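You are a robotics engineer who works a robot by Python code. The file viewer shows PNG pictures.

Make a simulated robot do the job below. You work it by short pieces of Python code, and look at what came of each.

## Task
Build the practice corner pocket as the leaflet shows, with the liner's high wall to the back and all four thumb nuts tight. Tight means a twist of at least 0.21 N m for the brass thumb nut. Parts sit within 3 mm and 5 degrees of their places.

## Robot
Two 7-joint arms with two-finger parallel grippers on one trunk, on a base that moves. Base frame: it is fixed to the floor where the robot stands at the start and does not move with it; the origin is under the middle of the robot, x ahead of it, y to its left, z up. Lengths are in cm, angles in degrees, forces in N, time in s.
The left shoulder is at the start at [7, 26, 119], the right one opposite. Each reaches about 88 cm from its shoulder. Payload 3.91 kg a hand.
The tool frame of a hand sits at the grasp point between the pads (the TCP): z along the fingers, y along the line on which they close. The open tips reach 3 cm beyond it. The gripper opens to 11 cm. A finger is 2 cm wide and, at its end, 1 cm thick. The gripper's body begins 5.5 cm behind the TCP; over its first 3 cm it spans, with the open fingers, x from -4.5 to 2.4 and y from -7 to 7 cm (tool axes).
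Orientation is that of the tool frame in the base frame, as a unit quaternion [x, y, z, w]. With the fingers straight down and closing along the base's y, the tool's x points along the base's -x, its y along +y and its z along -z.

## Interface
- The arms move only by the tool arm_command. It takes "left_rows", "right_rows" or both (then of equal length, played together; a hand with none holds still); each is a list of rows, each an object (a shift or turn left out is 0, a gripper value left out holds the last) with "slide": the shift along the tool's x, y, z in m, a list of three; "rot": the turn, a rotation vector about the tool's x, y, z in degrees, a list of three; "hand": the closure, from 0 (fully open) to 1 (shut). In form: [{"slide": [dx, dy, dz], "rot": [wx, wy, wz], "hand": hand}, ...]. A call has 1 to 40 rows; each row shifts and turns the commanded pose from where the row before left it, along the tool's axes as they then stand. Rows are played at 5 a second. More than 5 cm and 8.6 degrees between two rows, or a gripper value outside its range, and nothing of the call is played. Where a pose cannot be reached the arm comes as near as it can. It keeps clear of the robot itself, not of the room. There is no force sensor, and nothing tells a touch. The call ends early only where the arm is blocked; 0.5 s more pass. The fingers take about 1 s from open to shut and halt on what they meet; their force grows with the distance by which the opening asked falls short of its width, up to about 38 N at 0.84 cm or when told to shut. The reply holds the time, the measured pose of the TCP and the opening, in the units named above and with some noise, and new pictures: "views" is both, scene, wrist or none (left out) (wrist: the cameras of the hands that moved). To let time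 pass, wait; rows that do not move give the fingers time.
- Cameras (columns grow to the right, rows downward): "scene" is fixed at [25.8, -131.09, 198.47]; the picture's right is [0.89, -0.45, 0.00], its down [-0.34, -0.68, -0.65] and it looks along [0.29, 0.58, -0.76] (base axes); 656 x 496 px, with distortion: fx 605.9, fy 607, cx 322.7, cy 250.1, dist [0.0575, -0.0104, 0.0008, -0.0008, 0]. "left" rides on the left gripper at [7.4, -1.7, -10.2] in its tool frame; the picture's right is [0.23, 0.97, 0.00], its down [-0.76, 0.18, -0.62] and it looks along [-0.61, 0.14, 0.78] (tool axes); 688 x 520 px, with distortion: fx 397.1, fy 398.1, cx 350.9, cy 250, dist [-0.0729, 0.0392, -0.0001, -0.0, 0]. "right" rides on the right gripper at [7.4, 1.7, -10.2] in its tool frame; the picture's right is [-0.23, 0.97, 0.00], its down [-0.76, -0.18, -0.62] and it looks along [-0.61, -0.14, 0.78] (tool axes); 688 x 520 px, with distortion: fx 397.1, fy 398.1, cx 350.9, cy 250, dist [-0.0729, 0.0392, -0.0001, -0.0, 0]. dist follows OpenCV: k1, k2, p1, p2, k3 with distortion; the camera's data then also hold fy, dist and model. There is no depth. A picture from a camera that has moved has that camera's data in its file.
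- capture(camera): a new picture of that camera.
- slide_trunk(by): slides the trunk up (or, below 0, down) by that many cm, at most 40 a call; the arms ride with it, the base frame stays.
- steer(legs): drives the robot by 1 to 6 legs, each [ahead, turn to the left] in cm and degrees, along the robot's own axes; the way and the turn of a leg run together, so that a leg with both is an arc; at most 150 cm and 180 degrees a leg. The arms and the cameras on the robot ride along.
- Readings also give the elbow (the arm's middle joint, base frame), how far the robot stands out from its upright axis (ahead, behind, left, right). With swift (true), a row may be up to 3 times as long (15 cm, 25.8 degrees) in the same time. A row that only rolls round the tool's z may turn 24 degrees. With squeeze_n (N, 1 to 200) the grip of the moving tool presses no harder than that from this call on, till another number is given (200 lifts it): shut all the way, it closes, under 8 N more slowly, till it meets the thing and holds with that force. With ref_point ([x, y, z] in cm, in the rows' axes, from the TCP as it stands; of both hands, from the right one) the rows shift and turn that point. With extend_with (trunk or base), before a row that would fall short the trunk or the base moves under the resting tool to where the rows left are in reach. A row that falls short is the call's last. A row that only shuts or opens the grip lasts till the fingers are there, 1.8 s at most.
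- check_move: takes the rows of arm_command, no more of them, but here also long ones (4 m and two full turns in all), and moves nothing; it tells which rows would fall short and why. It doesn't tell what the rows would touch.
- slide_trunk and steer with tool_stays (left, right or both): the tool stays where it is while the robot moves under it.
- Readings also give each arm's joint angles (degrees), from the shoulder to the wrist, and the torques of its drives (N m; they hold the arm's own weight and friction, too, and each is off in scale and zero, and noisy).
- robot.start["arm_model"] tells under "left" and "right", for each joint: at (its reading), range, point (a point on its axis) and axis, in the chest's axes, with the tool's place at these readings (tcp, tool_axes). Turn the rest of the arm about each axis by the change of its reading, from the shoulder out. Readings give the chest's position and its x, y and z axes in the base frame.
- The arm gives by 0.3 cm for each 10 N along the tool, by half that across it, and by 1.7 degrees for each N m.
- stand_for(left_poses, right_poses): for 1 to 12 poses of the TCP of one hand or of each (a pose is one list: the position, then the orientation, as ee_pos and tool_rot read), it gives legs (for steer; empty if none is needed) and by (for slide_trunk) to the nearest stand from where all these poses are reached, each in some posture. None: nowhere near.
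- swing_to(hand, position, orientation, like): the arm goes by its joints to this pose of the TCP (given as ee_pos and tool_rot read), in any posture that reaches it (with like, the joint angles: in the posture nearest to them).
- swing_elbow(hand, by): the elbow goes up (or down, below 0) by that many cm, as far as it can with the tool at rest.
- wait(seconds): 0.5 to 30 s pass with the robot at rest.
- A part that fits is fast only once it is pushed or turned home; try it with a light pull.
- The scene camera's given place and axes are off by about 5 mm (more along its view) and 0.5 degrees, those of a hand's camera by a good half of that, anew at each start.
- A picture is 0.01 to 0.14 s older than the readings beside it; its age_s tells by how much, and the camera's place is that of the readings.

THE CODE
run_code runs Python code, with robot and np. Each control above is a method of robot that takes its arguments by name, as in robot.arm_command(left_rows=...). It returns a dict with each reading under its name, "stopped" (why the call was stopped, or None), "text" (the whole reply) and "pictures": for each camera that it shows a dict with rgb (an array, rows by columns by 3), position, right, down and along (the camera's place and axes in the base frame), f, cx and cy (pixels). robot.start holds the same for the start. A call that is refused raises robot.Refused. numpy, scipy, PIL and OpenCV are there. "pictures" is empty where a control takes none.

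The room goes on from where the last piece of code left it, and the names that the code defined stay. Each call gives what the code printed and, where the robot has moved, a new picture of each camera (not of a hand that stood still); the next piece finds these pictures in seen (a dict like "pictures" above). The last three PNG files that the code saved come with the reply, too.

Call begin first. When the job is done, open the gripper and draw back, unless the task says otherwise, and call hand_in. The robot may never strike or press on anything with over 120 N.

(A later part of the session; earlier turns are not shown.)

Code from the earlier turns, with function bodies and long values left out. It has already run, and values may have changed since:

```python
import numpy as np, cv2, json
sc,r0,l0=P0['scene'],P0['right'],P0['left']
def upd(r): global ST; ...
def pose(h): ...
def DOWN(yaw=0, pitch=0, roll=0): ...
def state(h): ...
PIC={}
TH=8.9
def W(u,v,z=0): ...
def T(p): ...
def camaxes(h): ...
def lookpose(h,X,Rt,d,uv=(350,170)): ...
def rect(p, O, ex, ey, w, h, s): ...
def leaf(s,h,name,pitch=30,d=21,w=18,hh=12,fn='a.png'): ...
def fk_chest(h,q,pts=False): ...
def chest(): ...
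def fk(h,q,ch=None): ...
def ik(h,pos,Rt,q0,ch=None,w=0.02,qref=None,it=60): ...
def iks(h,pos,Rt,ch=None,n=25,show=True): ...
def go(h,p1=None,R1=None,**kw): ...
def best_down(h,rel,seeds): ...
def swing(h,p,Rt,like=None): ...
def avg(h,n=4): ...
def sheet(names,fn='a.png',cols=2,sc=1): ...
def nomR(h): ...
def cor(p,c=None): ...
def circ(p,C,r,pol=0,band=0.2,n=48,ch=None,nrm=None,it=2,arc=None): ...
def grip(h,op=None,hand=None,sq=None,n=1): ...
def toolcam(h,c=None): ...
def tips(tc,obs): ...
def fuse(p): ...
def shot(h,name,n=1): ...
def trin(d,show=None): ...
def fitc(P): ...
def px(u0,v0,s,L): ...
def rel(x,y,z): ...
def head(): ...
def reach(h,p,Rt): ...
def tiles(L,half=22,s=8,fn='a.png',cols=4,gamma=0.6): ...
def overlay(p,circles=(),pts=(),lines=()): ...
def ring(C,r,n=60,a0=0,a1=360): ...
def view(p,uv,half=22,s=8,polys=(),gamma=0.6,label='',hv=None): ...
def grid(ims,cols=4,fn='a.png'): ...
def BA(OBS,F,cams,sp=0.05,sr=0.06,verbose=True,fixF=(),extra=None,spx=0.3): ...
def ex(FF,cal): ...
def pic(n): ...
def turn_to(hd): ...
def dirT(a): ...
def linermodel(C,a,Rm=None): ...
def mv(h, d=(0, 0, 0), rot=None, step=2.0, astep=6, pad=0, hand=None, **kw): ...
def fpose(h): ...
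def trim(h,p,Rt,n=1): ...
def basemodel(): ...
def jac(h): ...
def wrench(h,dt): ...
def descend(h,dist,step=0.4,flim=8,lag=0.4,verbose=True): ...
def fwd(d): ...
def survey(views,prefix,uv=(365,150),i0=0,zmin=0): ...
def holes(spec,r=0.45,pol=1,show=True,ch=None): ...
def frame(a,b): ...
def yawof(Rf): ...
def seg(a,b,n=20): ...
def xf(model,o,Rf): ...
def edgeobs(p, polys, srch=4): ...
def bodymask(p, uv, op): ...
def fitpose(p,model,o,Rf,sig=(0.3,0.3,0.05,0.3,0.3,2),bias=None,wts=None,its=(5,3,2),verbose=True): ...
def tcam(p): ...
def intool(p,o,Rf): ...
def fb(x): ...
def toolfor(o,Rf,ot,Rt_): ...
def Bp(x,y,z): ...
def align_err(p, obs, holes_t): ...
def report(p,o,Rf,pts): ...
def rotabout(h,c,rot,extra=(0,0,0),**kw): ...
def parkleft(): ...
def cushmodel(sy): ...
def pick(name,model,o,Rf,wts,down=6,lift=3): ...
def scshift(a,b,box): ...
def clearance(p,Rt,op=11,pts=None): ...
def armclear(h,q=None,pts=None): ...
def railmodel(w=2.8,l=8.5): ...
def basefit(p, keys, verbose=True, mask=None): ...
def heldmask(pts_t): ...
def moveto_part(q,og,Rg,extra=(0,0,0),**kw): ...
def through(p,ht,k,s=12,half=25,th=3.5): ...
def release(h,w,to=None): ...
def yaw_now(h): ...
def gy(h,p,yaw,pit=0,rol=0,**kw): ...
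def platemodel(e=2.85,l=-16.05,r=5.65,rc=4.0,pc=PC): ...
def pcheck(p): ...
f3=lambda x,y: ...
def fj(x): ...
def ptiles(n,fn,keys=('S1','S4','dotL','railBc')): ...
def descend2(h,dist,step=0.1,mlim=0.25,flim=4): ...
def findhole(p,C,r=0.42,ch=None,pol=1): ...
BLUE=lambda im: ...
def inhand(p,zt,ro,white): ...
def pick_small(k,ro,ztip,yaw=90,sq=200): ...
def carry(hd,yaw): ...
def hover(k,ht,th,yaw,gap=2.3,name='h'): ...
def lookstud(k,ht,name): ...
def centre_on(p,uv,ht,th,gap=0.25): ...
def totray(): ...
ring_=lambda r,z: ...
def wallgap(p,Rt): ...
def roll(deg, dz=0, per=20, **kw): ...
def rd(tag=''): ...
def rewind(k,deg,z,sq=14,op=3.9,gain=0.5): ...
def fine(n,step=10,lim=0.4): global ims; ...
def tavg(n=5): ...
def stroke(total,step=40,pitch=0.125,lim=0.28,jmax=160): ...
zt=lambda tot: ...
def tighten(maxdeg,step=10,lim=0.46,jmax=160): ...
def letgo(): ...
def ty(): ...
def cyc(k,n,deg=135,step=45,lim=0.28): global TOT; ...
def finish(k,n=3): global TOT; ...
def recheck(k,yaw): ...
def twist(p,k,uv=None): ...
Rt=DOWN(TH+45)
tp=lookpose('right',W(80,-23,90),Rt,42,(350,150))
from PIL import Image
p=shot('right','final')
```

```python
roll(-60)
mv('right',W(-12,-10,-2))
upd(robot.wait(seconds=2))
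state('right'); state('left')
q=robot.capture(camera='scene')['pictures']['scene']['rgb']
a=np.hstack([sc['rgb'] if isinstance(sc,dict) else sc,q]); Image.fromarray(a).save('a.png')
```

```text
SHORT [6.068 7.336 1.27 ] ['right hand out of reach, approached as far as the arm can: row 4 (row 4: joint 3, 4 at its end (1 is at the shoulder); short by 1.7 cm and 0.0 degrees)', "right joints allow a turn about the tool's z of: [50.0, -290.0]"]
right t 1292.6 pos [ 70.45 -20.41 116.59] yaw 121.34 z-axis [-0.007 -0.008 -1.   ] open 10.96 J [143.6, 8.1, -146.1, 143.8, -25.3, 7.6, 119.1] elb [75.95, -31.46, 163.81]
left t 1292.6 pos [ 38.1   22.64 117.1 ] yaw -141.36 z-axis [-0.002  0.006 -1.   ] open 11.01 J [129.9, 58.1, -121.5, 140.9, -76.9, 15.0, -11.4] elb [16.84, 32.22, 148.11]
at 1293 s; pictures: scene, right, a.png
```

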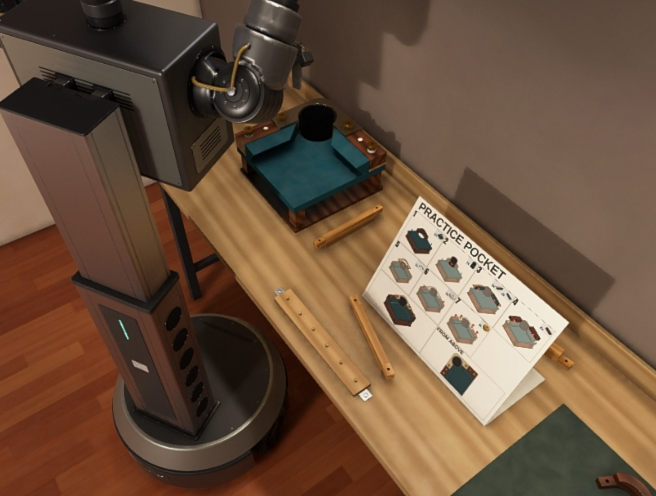

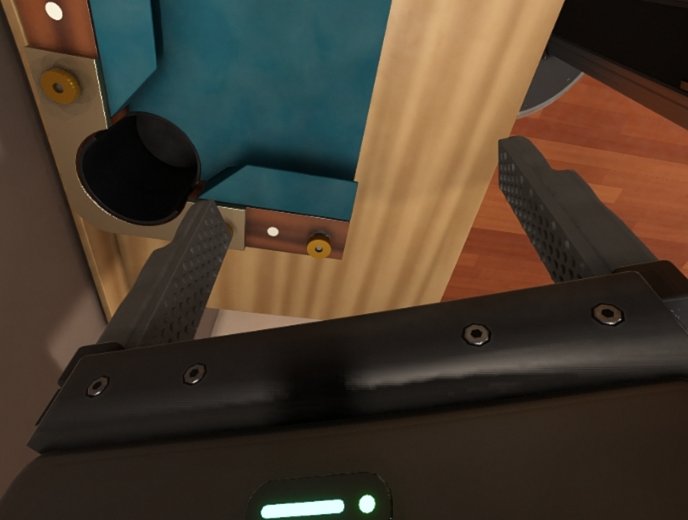

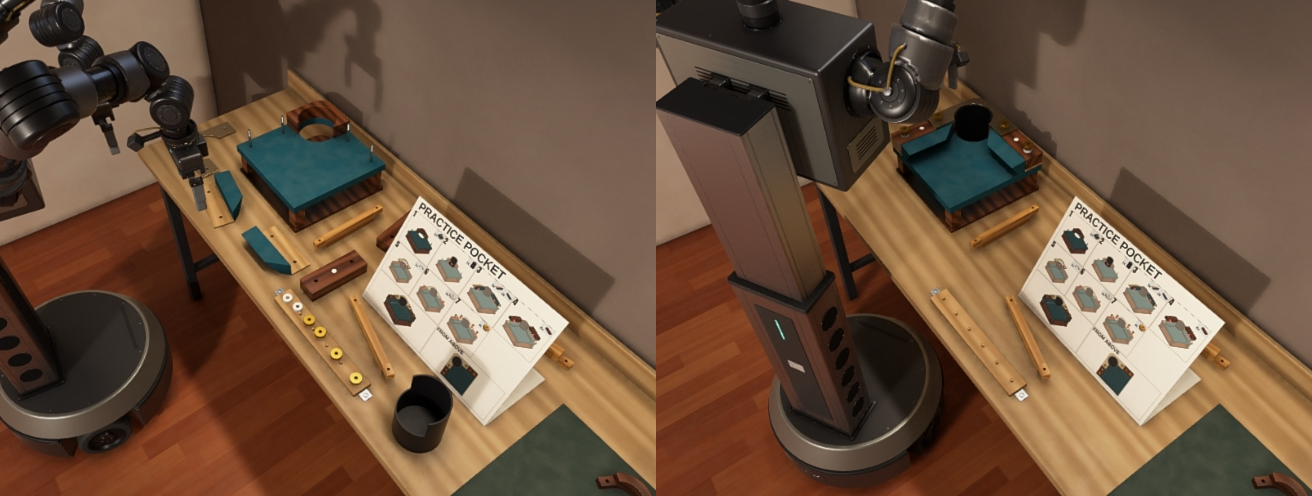

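```python
r=upd(robot.steer(legs=[[-15,0]])); print(r['stopped']); upd(robot.wait(seconds=1)); state('right'); print(T(pose('right')[0]))
```

```text
None
right t 1295.5 pos [ 58.79 -29.89 116.61] yaw 121.18 z-axis [-0.005 -0.009 -1.   ] open 10.96 J [143.6, 8.1, -146.1, 143.8, -25.3, 7.6, 119.1] elb [64.43, -40.13, 163.61]
[ 53.458 -38.626 116.61 ]
at 1295 s; pictures: scene, right, left
```

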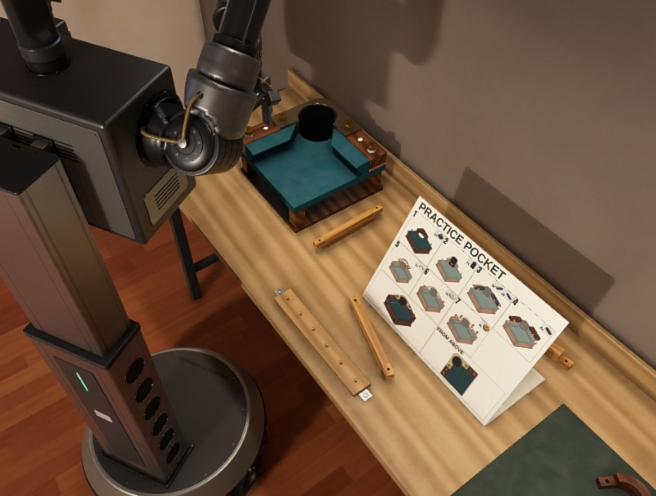

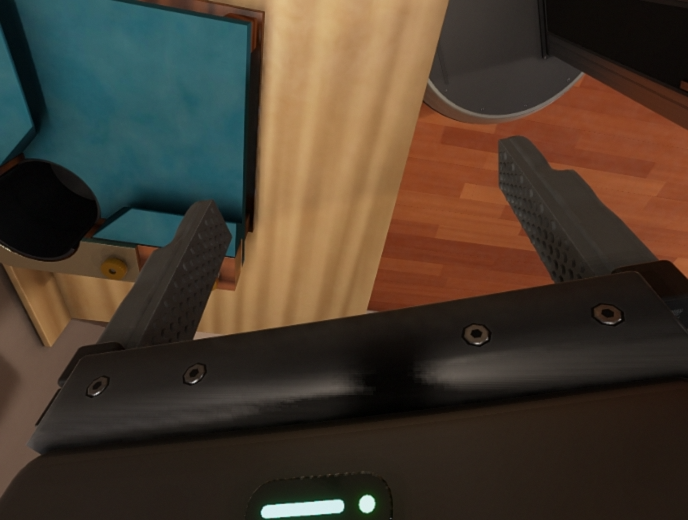

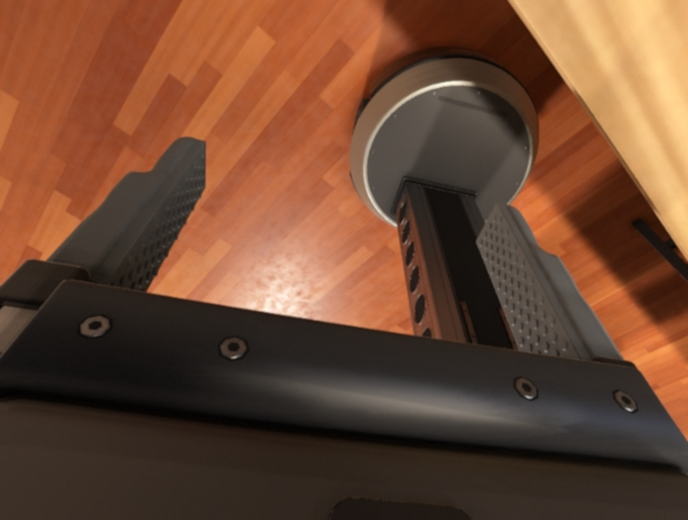

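Request:
hand_in()

```text
Handed in.
```

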